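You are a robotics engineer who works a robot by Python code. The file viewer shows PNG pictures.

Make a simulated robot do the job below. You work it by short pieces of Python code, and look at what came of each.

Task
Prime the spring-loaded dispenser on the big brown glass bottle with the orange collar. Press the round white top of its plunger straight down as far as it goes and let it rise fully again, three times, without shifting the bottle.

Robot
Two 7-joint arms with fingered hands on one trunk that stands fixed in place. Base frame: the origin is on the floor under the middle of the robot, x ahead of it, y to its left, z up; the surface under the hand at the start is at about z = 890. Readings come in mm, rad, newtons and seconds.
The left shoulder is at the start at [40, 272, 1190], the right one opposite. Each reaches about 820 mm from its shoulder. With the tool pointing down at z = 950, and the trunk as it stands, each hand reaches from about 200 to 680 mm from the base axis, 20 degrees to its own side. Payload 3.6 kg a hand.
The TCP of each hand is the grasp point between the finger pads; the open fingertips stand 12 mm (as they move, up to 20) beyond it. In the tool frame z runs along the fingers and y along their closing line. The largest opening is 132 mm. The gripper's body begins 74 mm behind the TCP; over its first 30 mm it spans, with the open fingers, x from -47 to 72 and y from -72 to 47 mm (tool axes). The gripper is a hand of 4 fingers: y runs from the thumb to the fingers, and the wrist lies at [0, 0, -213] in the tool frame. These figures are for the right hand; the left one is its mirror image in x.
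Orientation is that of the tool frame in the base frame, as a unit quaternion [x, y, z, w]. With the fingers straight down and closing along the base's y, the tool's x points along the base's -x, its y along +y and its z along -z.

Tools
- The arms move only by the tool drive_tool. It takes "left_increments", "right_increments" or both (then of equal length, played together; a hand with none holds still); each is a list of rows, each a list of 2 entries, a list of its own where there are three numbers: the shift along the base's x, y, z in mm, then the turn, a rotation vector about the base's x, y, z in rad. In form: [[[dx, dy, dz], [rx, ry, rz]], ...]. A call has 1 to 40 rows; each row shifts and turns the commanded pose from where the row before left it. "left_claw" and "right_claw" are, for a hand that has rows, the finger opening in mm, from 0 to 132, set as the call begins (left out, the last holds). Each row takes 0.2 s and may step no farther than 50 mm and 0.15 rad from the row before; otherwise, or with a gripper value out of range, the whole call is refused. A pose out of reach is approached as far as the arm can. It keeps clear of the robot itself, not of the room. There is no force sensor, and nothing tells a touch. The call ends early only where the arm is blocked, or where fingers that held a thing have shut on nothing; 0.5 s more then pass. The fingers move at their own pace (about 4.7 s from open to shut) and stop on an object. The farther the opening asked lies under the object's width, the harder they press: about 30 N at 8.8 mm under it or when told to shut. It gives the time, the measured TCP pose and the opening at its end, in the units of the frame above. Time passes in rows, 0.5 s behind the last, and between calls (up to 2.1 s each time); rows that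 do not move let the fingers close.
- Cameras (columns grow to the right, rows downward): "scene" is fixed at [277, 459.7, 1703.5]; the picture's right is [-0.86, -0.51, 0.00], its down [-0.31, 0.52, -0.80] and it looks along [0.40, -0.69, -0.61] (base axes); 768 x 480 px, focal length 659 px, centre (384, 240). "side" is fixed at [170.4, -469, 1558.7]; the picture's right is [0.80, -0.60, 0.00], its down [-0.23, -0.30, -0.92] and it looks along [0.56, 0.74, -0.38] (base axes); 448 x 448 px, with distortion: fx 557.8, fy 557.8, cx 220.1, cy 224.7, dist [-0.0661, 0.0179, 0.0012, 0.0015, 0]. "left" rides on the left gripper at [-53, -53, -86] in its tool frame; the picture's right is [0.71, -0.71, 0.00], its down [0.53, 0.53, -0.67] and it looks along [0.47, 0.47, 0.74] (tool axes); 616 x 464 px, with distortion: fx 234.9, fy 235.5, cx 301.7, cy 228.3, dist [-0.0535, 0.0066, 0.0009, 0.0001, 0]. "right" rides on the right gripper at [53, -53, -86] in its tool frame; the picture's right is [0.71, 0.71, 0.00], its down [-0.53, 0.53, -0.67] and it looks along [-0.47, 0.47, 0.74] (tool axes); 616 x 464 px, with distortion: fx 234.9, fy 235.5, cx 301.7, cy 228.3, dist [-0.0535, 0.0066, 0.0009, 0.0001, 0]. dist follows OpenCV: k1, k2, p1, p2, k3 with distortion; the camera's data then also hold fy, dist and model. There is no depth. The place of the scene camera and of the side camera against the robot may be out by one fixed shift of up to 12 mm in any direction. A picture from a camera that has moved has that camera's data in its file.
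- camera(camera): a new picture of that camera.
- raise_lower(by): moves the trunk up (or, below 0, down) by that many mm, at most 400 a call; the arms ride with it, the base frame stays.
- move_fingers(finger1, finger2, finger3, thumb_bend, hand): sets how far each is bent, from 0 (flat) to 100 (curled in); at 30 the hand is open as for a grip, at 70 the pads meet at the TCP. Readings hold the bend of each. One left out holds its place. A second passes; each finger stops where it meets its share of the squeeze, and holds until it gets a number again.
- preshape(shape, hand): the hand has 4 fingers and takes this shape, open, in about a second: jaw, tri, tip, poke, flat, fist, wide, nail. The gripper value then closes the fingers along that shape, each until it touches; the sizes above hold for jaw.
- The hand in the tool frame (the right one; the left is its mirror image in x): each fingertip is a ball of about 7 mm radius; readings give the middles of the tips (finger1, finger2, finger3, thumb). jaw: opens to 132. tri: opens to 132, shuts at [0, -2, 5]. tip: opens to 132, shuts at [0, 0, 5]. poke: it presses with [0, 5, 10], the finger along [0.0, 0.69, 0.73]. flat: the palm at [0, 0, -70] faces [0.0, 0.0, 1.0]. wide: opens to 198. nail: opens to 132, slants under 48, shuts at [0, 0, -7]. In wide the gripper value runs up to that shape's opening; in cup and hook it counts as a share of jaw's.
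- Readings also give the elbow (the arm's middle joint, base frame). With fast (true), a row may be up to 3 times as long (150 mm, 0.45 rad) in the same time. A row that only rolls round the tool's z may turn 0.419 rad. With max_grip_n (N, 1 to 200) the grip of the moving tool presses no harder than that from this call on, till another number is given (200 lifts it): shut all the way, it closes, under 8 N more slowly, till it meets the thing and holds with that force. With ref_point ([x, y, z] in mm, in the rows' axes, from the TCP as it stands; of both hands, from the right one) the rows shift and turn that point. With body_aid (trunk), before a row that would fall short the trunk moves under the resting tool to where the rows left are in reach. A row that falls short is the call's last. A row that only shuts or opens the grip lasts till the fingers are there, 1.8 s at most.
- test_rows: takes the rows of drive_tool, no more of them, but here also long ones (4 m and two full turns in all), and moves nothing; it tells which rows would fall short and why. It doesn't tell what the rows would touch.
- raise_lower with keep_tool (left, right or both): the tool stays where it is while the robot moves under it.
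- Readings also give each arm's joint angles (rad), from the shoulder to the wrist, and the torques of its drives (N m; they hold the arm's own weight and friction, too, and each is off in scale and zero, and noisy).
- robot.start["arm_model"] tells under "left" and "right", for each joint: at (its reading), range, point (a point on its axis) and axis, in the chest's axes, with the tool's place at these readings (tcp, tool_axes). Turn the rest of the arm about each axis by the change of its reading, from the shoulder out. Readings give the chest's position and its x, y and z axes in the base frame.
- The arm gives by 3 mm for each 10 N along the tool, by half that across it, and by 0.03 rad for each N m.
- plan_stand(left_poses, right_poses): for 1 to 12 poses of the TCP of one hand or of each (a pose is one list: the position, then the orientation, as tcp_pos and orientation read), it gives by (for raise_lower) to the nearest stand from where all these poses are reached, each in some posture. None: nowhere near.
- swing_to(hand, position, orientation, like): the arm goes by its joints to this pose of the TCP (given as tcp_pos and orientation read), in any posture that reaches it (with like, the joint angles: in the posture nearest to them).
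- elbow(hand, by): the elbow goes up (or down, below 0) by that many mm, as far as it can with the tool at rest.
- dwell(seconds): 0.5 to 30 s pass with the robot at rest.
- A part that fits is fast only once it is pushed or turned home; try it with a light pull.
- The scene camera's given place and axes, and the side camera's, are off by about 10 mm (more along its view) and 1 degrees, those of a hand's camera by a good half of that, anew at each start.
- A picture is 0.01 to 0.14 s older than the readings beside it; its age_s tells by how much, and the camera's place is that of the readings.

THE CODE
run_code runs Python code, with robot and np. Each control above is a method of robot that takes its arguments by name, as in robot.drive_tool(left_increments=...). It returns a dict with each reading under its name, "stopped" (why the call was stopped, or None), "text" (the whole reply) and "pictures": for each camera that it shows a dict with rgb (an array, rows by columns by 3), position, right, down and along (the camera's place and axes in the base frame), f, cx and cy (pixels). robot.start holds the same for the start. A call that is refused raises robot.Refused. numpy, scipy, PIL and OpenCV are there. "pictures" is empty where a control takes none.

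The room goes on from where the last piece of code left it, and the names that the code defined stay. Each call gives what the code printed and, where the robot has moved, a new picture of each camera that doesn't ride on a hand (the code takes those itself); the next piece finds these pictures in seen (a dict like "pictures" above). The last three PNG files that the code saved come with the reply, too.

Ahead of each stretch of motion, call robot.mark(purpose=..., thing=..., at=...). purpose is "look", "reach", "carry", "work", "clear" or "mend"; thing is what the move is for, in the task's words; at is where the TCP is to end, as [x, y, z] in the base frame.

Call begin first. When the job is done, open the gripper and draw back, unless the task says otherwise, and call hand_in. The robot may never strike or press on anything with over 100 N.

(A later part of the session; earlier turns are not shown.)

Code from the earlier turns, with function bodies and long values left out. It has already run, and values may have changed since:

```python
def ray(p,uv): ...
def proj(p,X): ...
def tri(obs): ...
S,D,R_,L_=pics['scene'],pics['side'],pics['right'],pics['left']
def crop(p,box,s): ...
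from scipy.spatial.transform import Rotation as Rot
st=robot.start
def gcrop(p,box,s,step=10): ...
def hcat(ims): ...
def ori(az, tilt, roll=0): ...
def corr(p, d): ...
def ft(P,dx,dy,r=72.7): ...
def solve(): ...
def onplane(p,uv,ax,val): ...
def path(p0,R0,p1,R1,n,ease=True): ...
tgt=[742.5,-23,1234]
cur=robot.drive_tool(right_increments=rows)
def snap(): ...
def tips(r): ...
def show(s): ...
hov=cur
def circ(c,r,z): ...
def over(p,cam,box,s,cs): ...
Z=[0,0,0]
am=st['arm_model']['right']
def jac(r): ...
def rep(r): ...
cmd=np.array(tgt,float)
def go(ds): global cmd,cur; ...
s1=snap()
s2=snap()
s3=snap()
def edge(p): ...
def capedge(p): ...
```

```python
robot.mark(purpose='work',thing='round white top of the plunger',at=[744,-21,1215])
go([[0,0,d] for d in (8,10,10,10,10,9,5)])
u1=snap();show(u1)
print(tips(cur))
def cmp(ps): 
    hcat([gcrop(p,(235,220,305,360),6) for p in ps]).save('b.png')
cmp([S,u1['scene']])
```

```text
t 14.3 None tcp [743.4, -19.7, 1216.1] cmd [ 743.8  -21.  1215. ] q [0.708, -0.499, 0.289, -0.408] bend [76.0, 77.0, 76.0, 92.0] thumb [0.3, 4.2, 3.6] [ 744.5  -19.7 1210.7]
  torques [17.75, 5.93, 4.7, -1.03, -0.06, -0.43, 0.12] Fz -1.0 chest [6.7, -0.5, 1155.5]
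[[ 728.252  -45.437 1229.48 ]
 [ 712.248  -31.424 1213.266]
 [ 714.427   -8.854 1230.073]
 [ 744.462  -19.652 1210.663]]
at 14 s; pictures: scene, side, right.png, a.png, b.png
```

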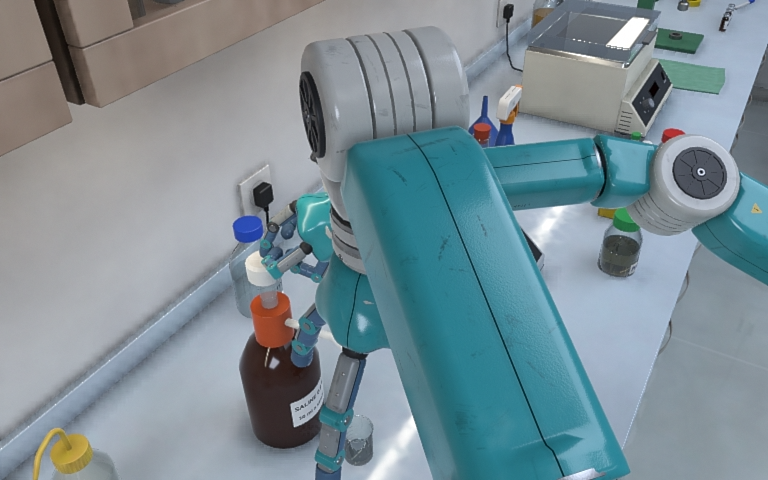

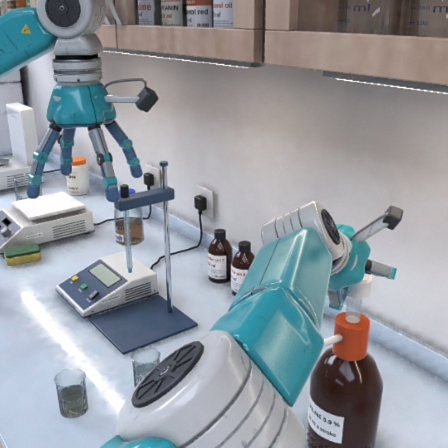

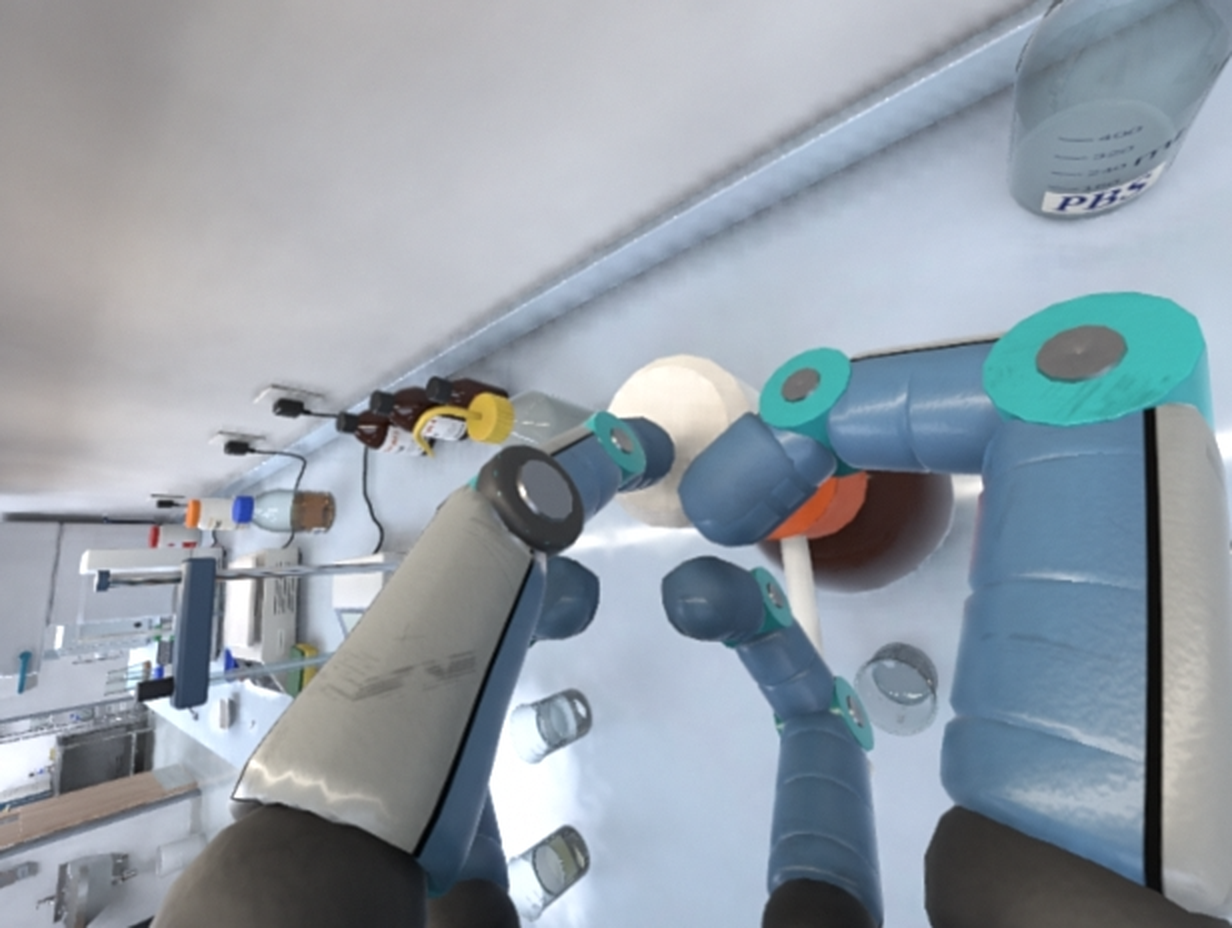

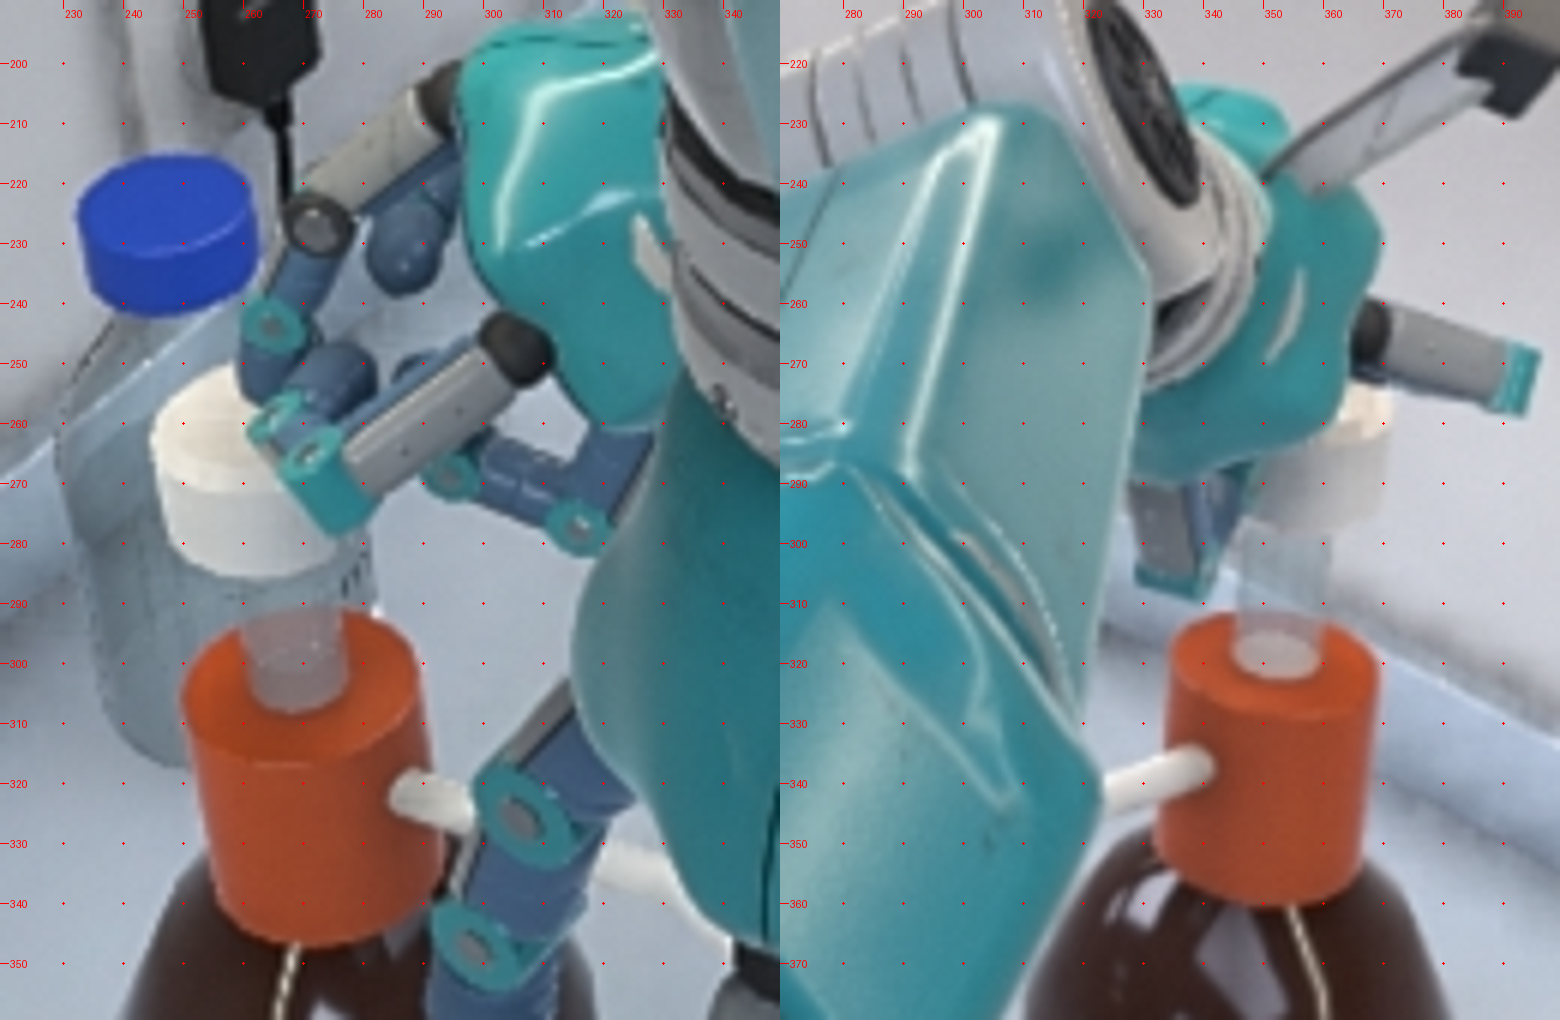

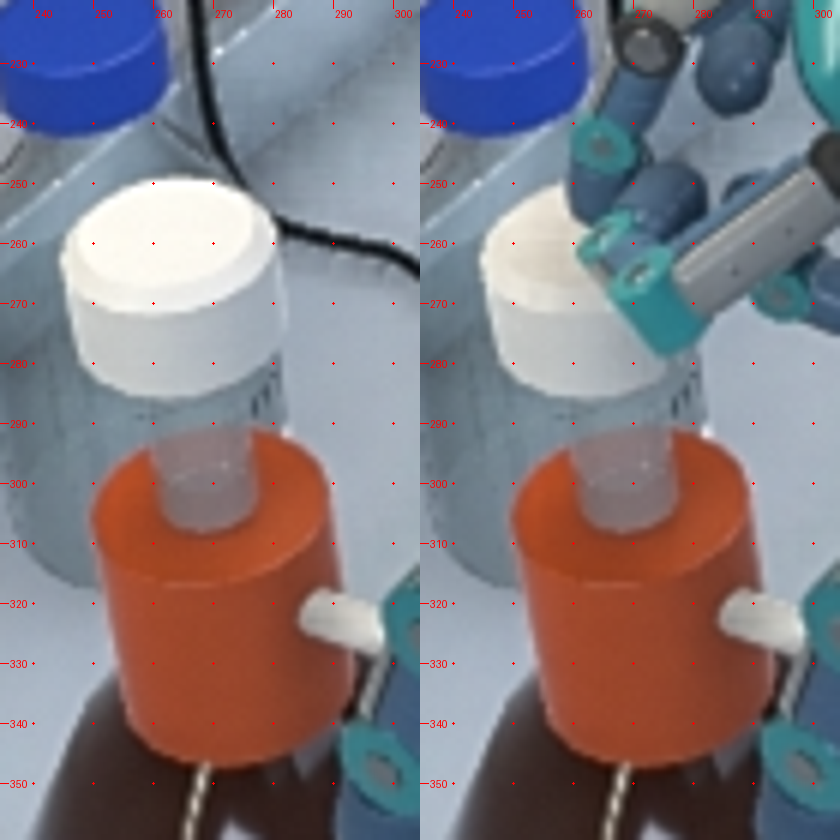

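```python
def stroke_down():
    robot.mark(purpose='work',thing='round white top of the plunger',at=[744,-21,1155])
    go([[0,0,-d] for d in (6,7,7,7,7,7,7,6,4,2)])
    s=snap();e=capedge(s['scene']);print('cap edge',e);return s,e
d2,e=stroke_down()
if e>305.2:
    robot.mark(purpose='work',thing='round white top of the plunger',at=[744,-21,1215])
    go([[0,0,d] for d in (7,10,10,10,10,8,5)])
    u2=snap();show(u2);cmp([S,s3['scene'],d2['scene'],u2['scene']])
else: show(d2)
```

```text
t 16.8 None tcp [739.0, -22.8, 1167.9] cmd [ 743.8  -21.  1155. ] q [0.704, -0.495, 0.294, -0.415] bend [76.0, 77.0, 76.0, 87.0] thumb [-0.6, -3.9, 7.1] [ 746.4  -19.5 1167.9]
  torques [6.78, 1.34, 0.69, 3.58, 0.85, 1.61, 0.16] Fz 14.8 chest [3.8, -0.6, 1155.1]
cap edge 305.5
t 18.7 None tcp [743.4, -21.3, 1215.9] cmd [ 743.8  -21.  1215. ] q [0.708, -0.499, 0.289, -0.407] bend [76.0, 77.0, 76.0, 92.0] thumb [0.6, 3.5, 2.5] [ 744.   -21.7 1211.6]
  torques [18.03, 6.27, 5.03, -0.97, 0.01, -0.31, 0.06] Fz -1.5 chest [6.8, -0.2, 1155.9]
at 19 s; pictures: scene, side, right.png, a.png, b.png
```

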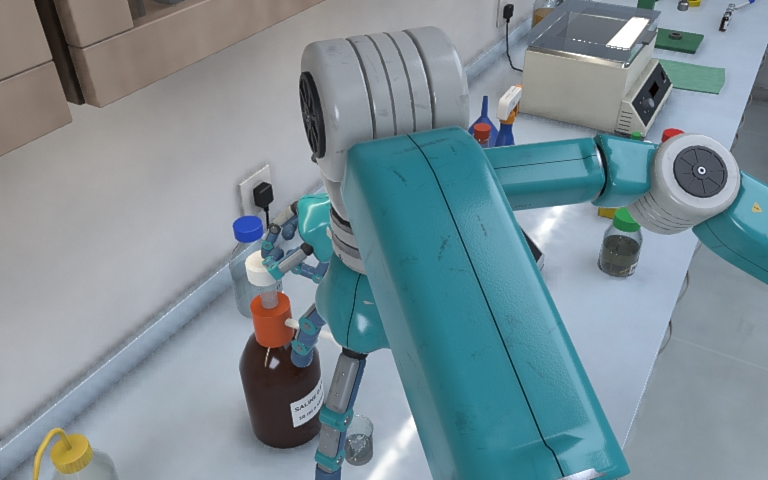

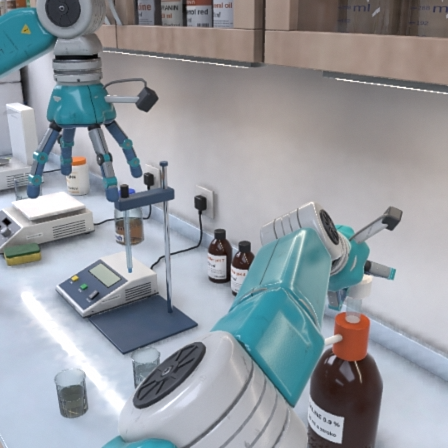

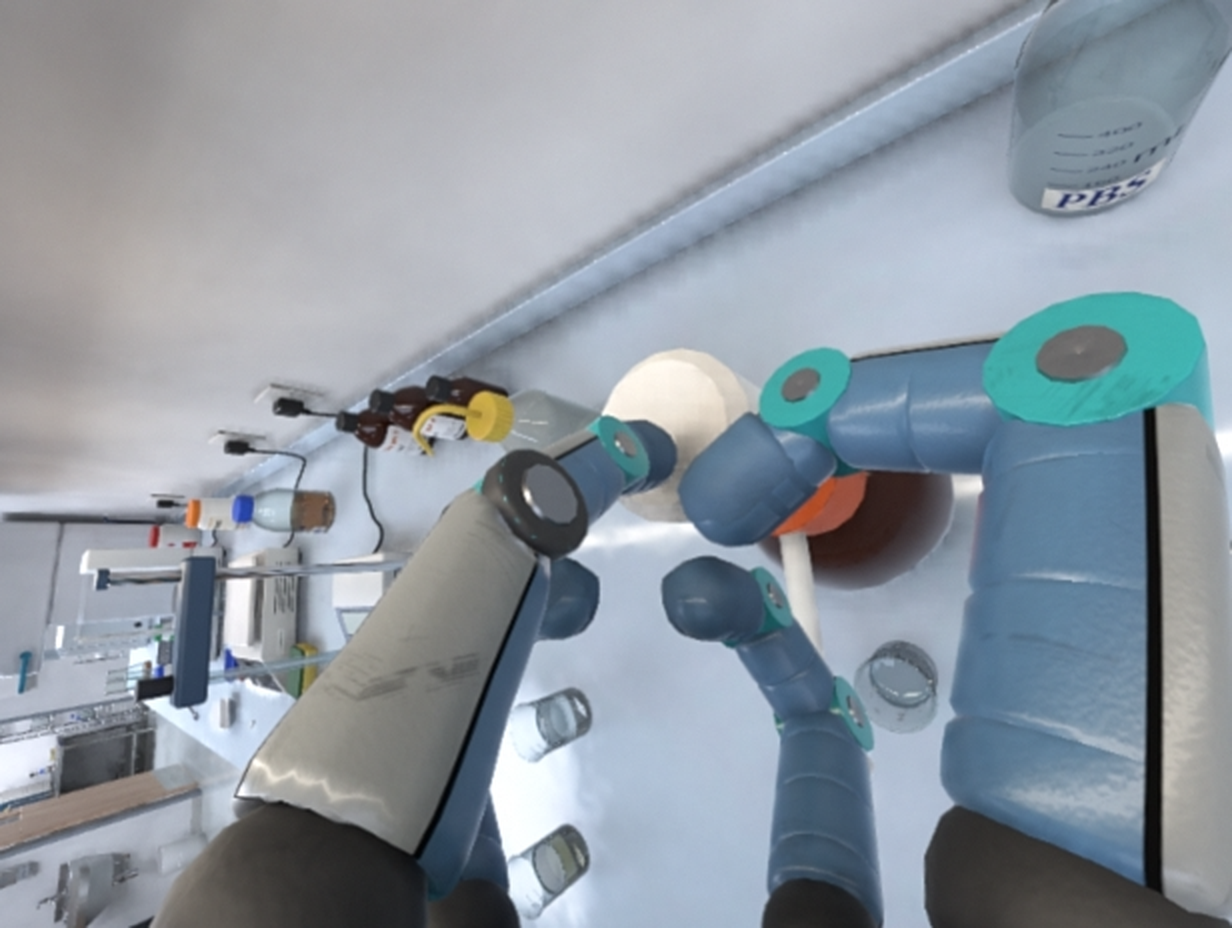

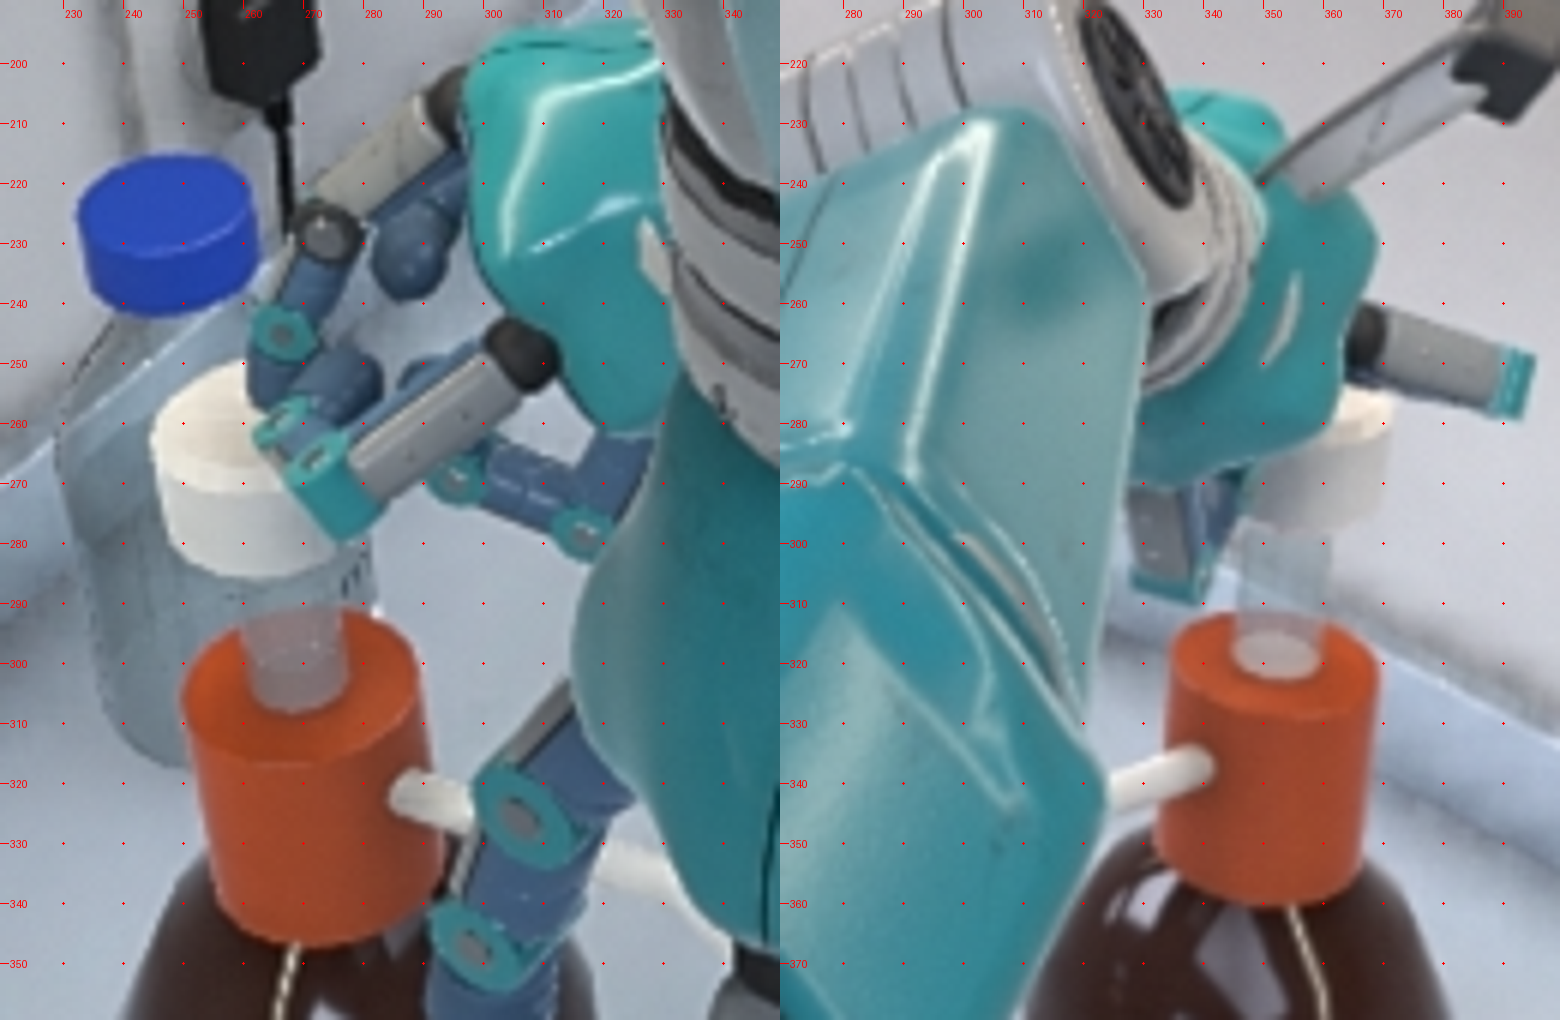

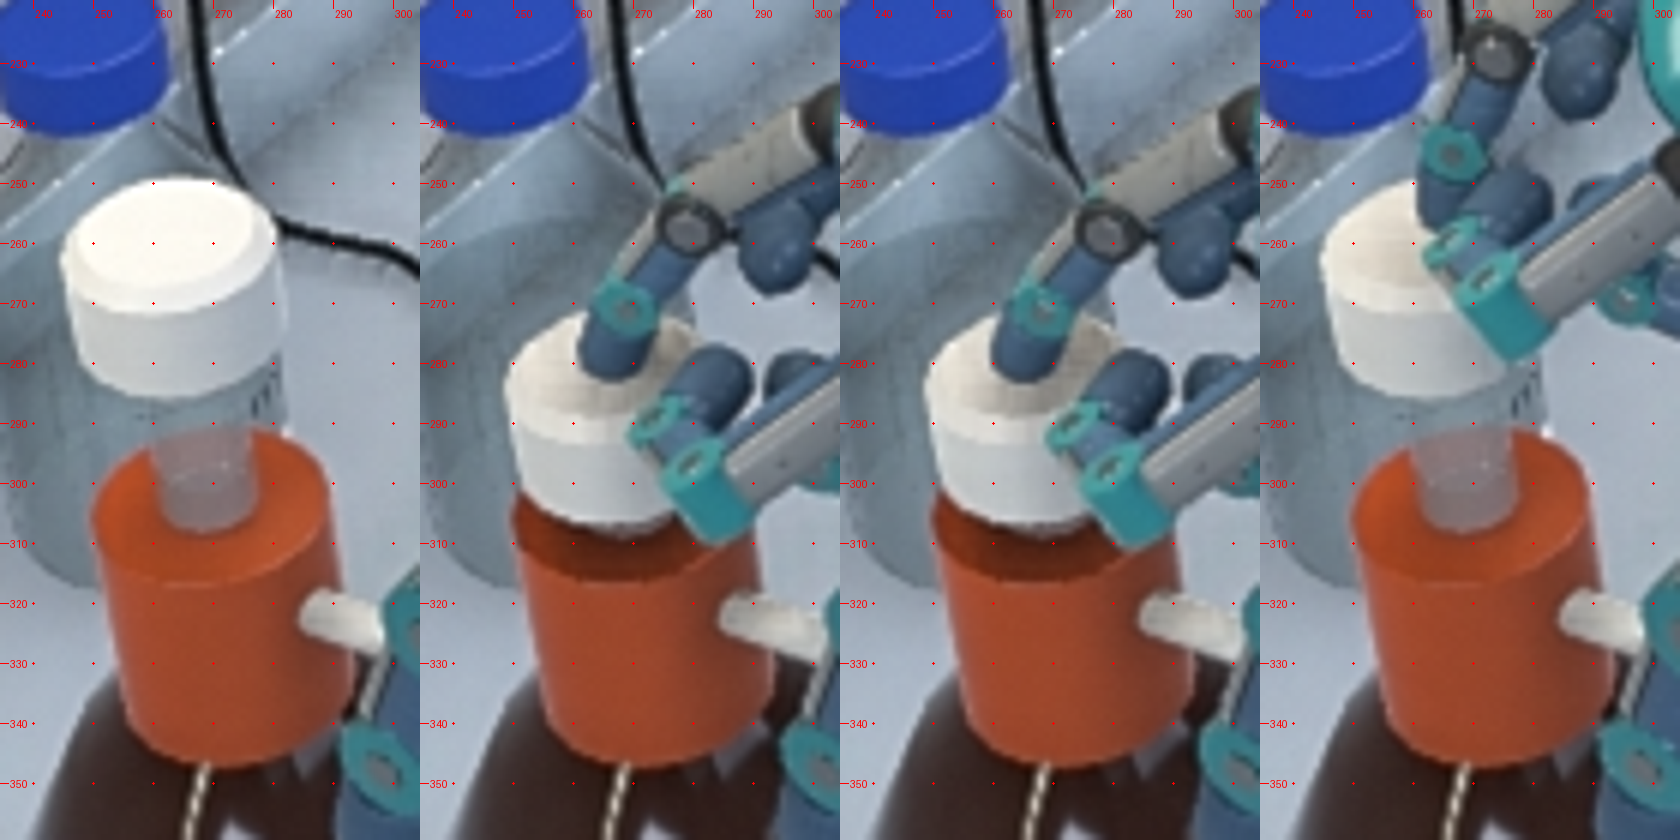

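```python
d3,e=stroke_down()
if e>305.2:
    robot.mark(purpose='clear',thing='round white top of the plunger',at=[604,-71,1310])
    go([[0,0,d] for d in (7,10,10,10,10,12)]+[[-6,-2,16],[-18,-6,20],[-30,-11,20],[-36,-13,18],[-32,-12,14],[-18,-6,8]])
    cur=robot.preshape(shape='jaw',hand='right');print(cur['text'])
    u3=snap();show(u3);cmp([S,s3['scene'],d3['scene'],u3['scene']])
    hcat([crop(S,(220,230,400,480),4),crop(u3['scene'],(220,230,400,480),4)]).save('a.png')
else: show(d3)
```

```text
t 20.9 None tcp [740.2, -21.7, 1168.2] cmd [ 743.8  -21.  1155. ] q [0.704, -0.495, 0.293, -0.416] bend [76.0, 77.0, 76.0, 85.0] thumb [0.4, -4.3, 6.7] [ 747.8  -19.4 1168.7]
  torques [6.67, 0.89, 1.19, 3.25, 0.87, 1.38, 0.05] Fz 14.7 chest [4.0, -0.2, 1156.2]
cap edge 305.54
t 23.9 None tcp [605.3, -72.7, 1309.3] cmd [ 603.8  -71.  1310. ] q [0.708, -0.499, 0.288, -0.408] bend [76.0, 77.0, 76.0, 91.0] thumb [-0.9, -0.1, 4.6] [ 608.8  -70.5 1307.1]
  torques [12.78, 2.17, 5.63, -1.71, -0.09, -0.16, 0.06] Fz 4.3 chest [7.3, -0.1, 1156.4]
clock: 24.8
left_tcp_pos: [444.6, 191.8, 1349.0]
left_orientation: [0.0, 1.0, 0.0, -0.001]
left_width: 132.0
left_shape: jaw
left_bend: [30.0, 30.0, 30.0, 30.0]
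left_fingertips: [[-73.3, -0.6, 5.0], [-0.2, 73.6, 4.3], [72.5, -0.2, 5.4], [0.6, -73.1, 4.7]]
left_joint angles: [2.405, 0.838, -1.686, 0.991, -0.829, 2.011, -0.857]
left_joint torques: [11.76, 1.6, 3.15, -1.34, -0.05, -0.08, -0.09]
left_elbow: [239.6, 339.5, 1422.1]
right_tcp_pos: [603.5, -71.4, 1310.2]
right_orientation: [0.708, -0.499, 0.288, -0.408]
right_width: 130.8
right_shape: jaw
right_bend: [31.0, 32.0, 31.0, 31.0]
right_fingertips: [[69.3, 0.0, 5.9], [-0.2, 70.2, 5.6], [-69.8, -0.1, 6.9], [0.4, -70.9, 6.5]]
right_joint angles: [2.428, 0.864, -1.941, 1.538, -1.527, 0.686, 0.995]
right_joint torques: [13.1, 2.67, 5.51, -1.54, -0.22, -0.28, 0.1]
right_elbow: [233.2, -349.5, 1424.9]
trunk travel left (down, up): [-433.0, 243.0]
chest position: [7.0, -0.1, 1156.4]
chest axes: [[0.9996, 0.0, -0.0268], [0.0, 1.0, 0.0], [0.0268, 0.0, 0.9996]]
at 25 s; pictures: scene, side, right.png, b.png, a.png
```

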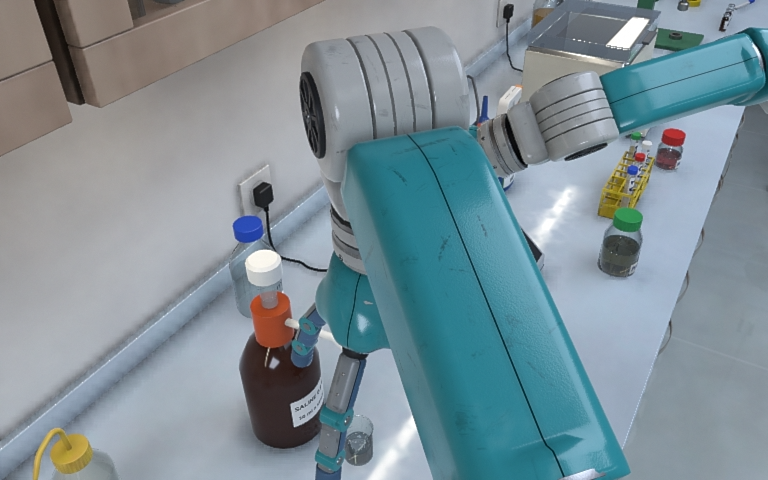

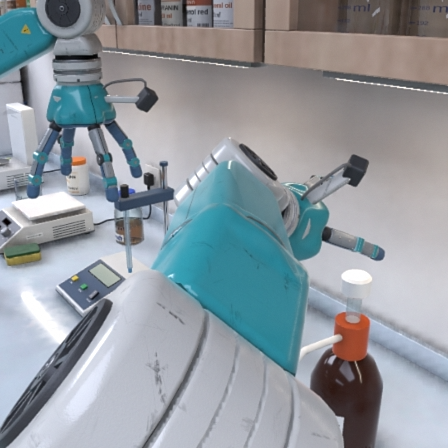

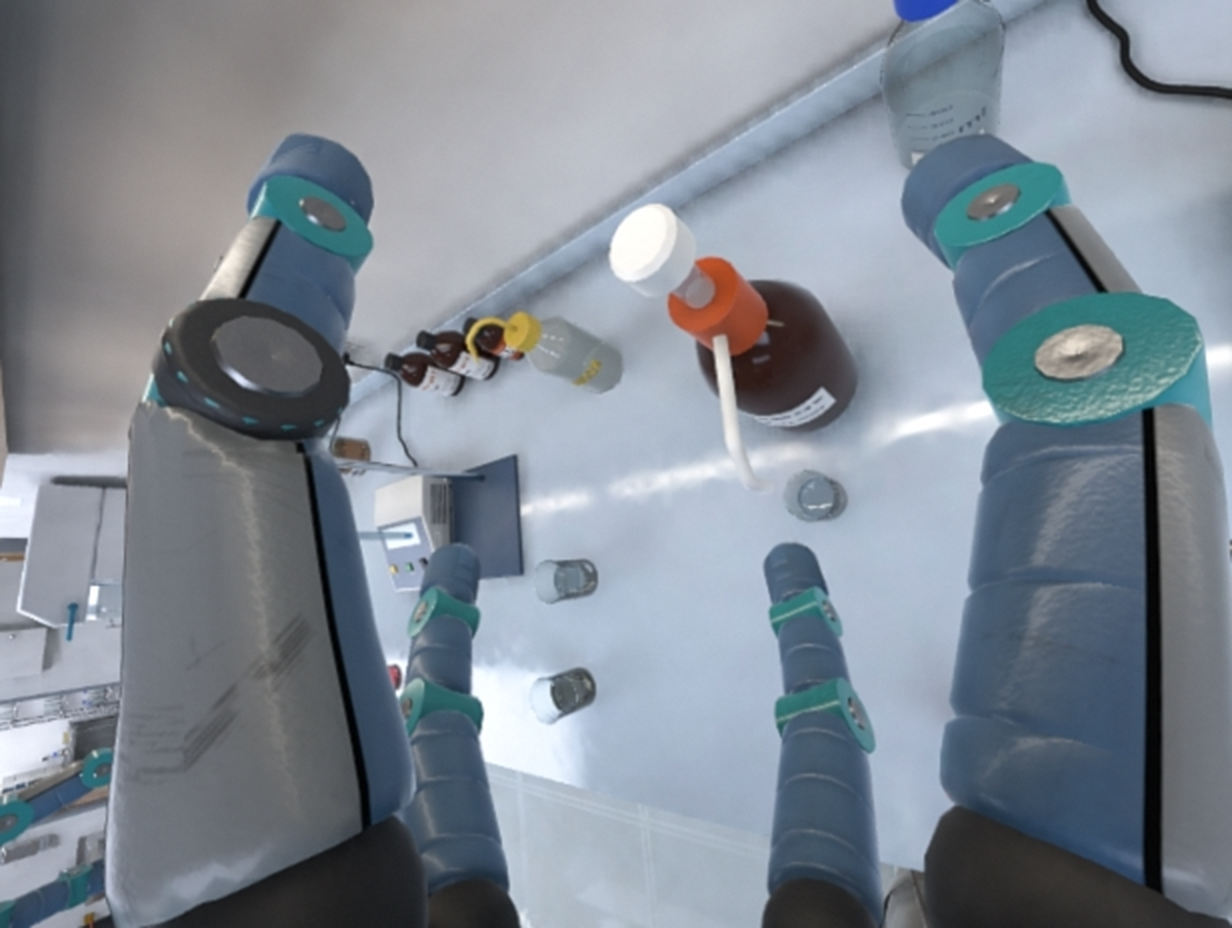

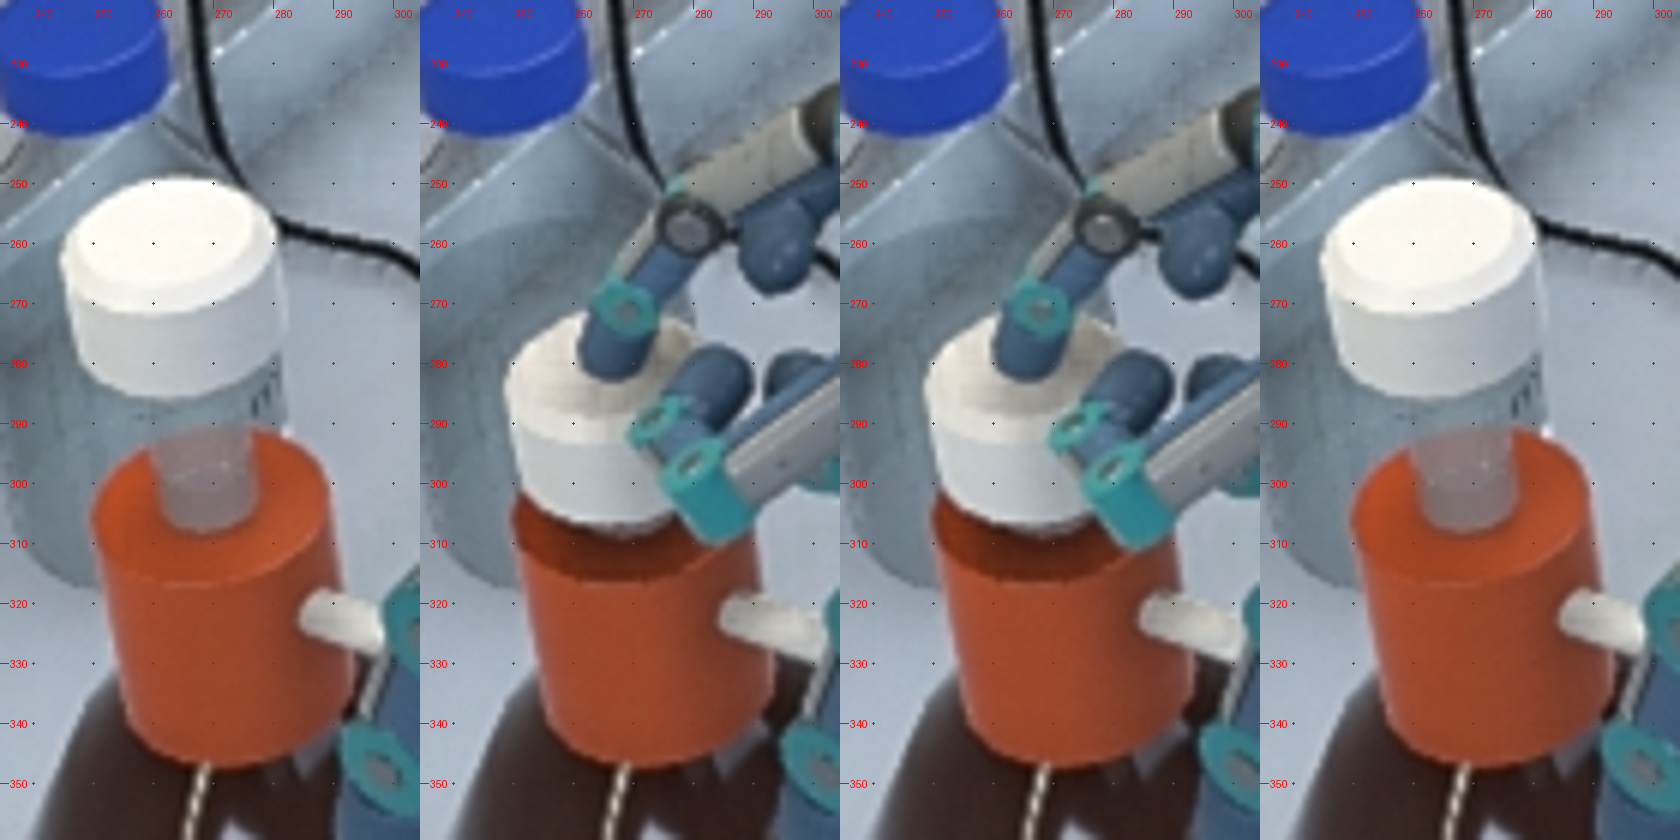

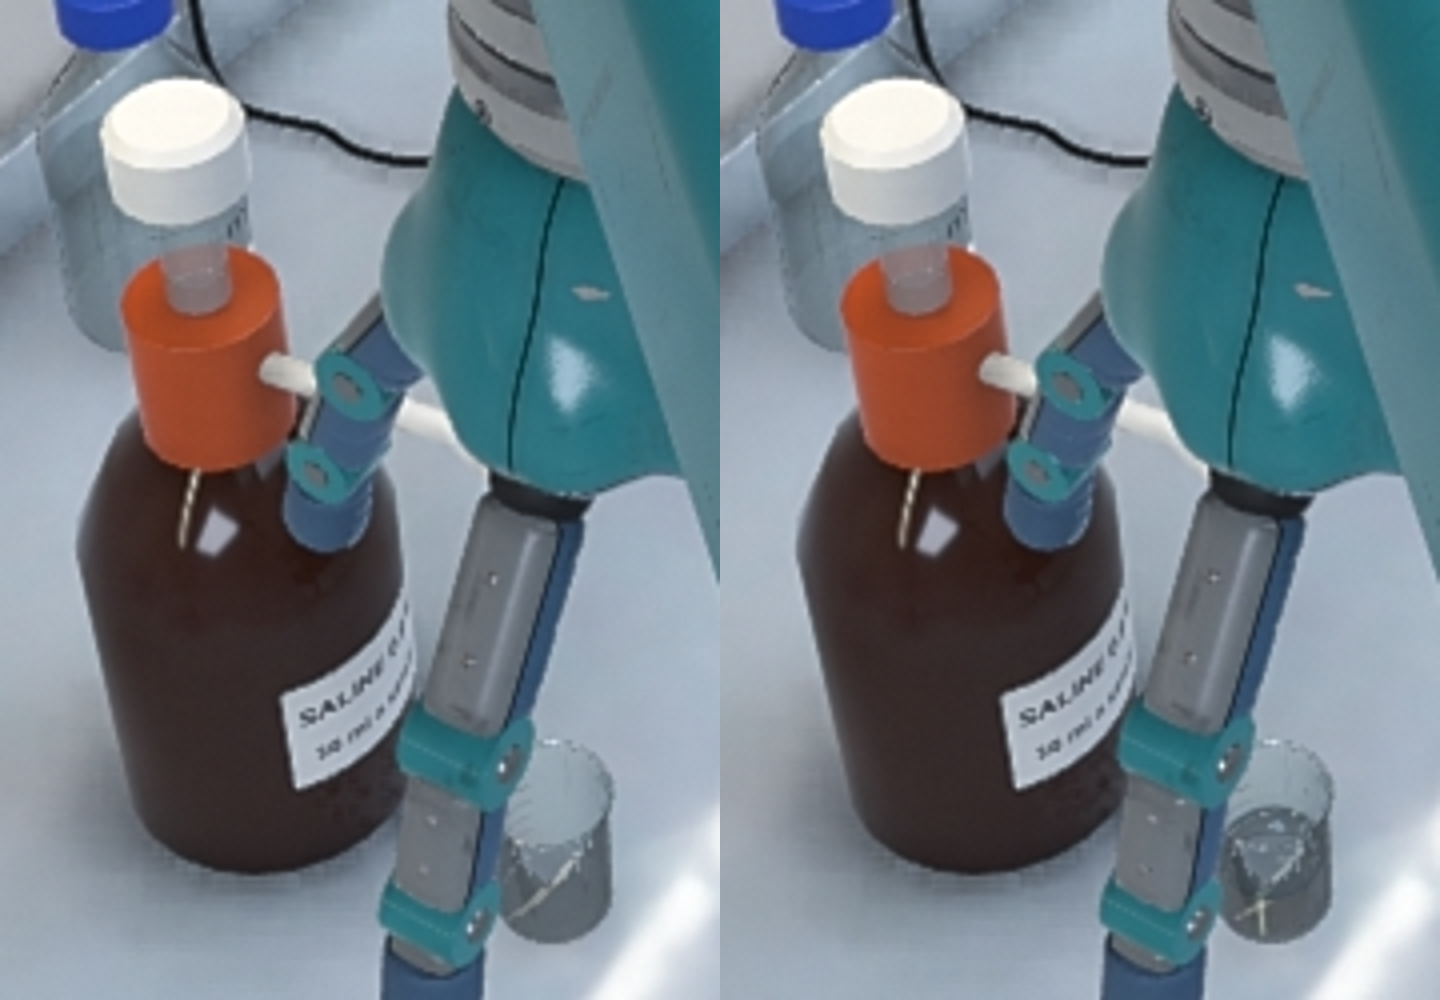

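Request:
hand_in()

```text
Handed in.
```

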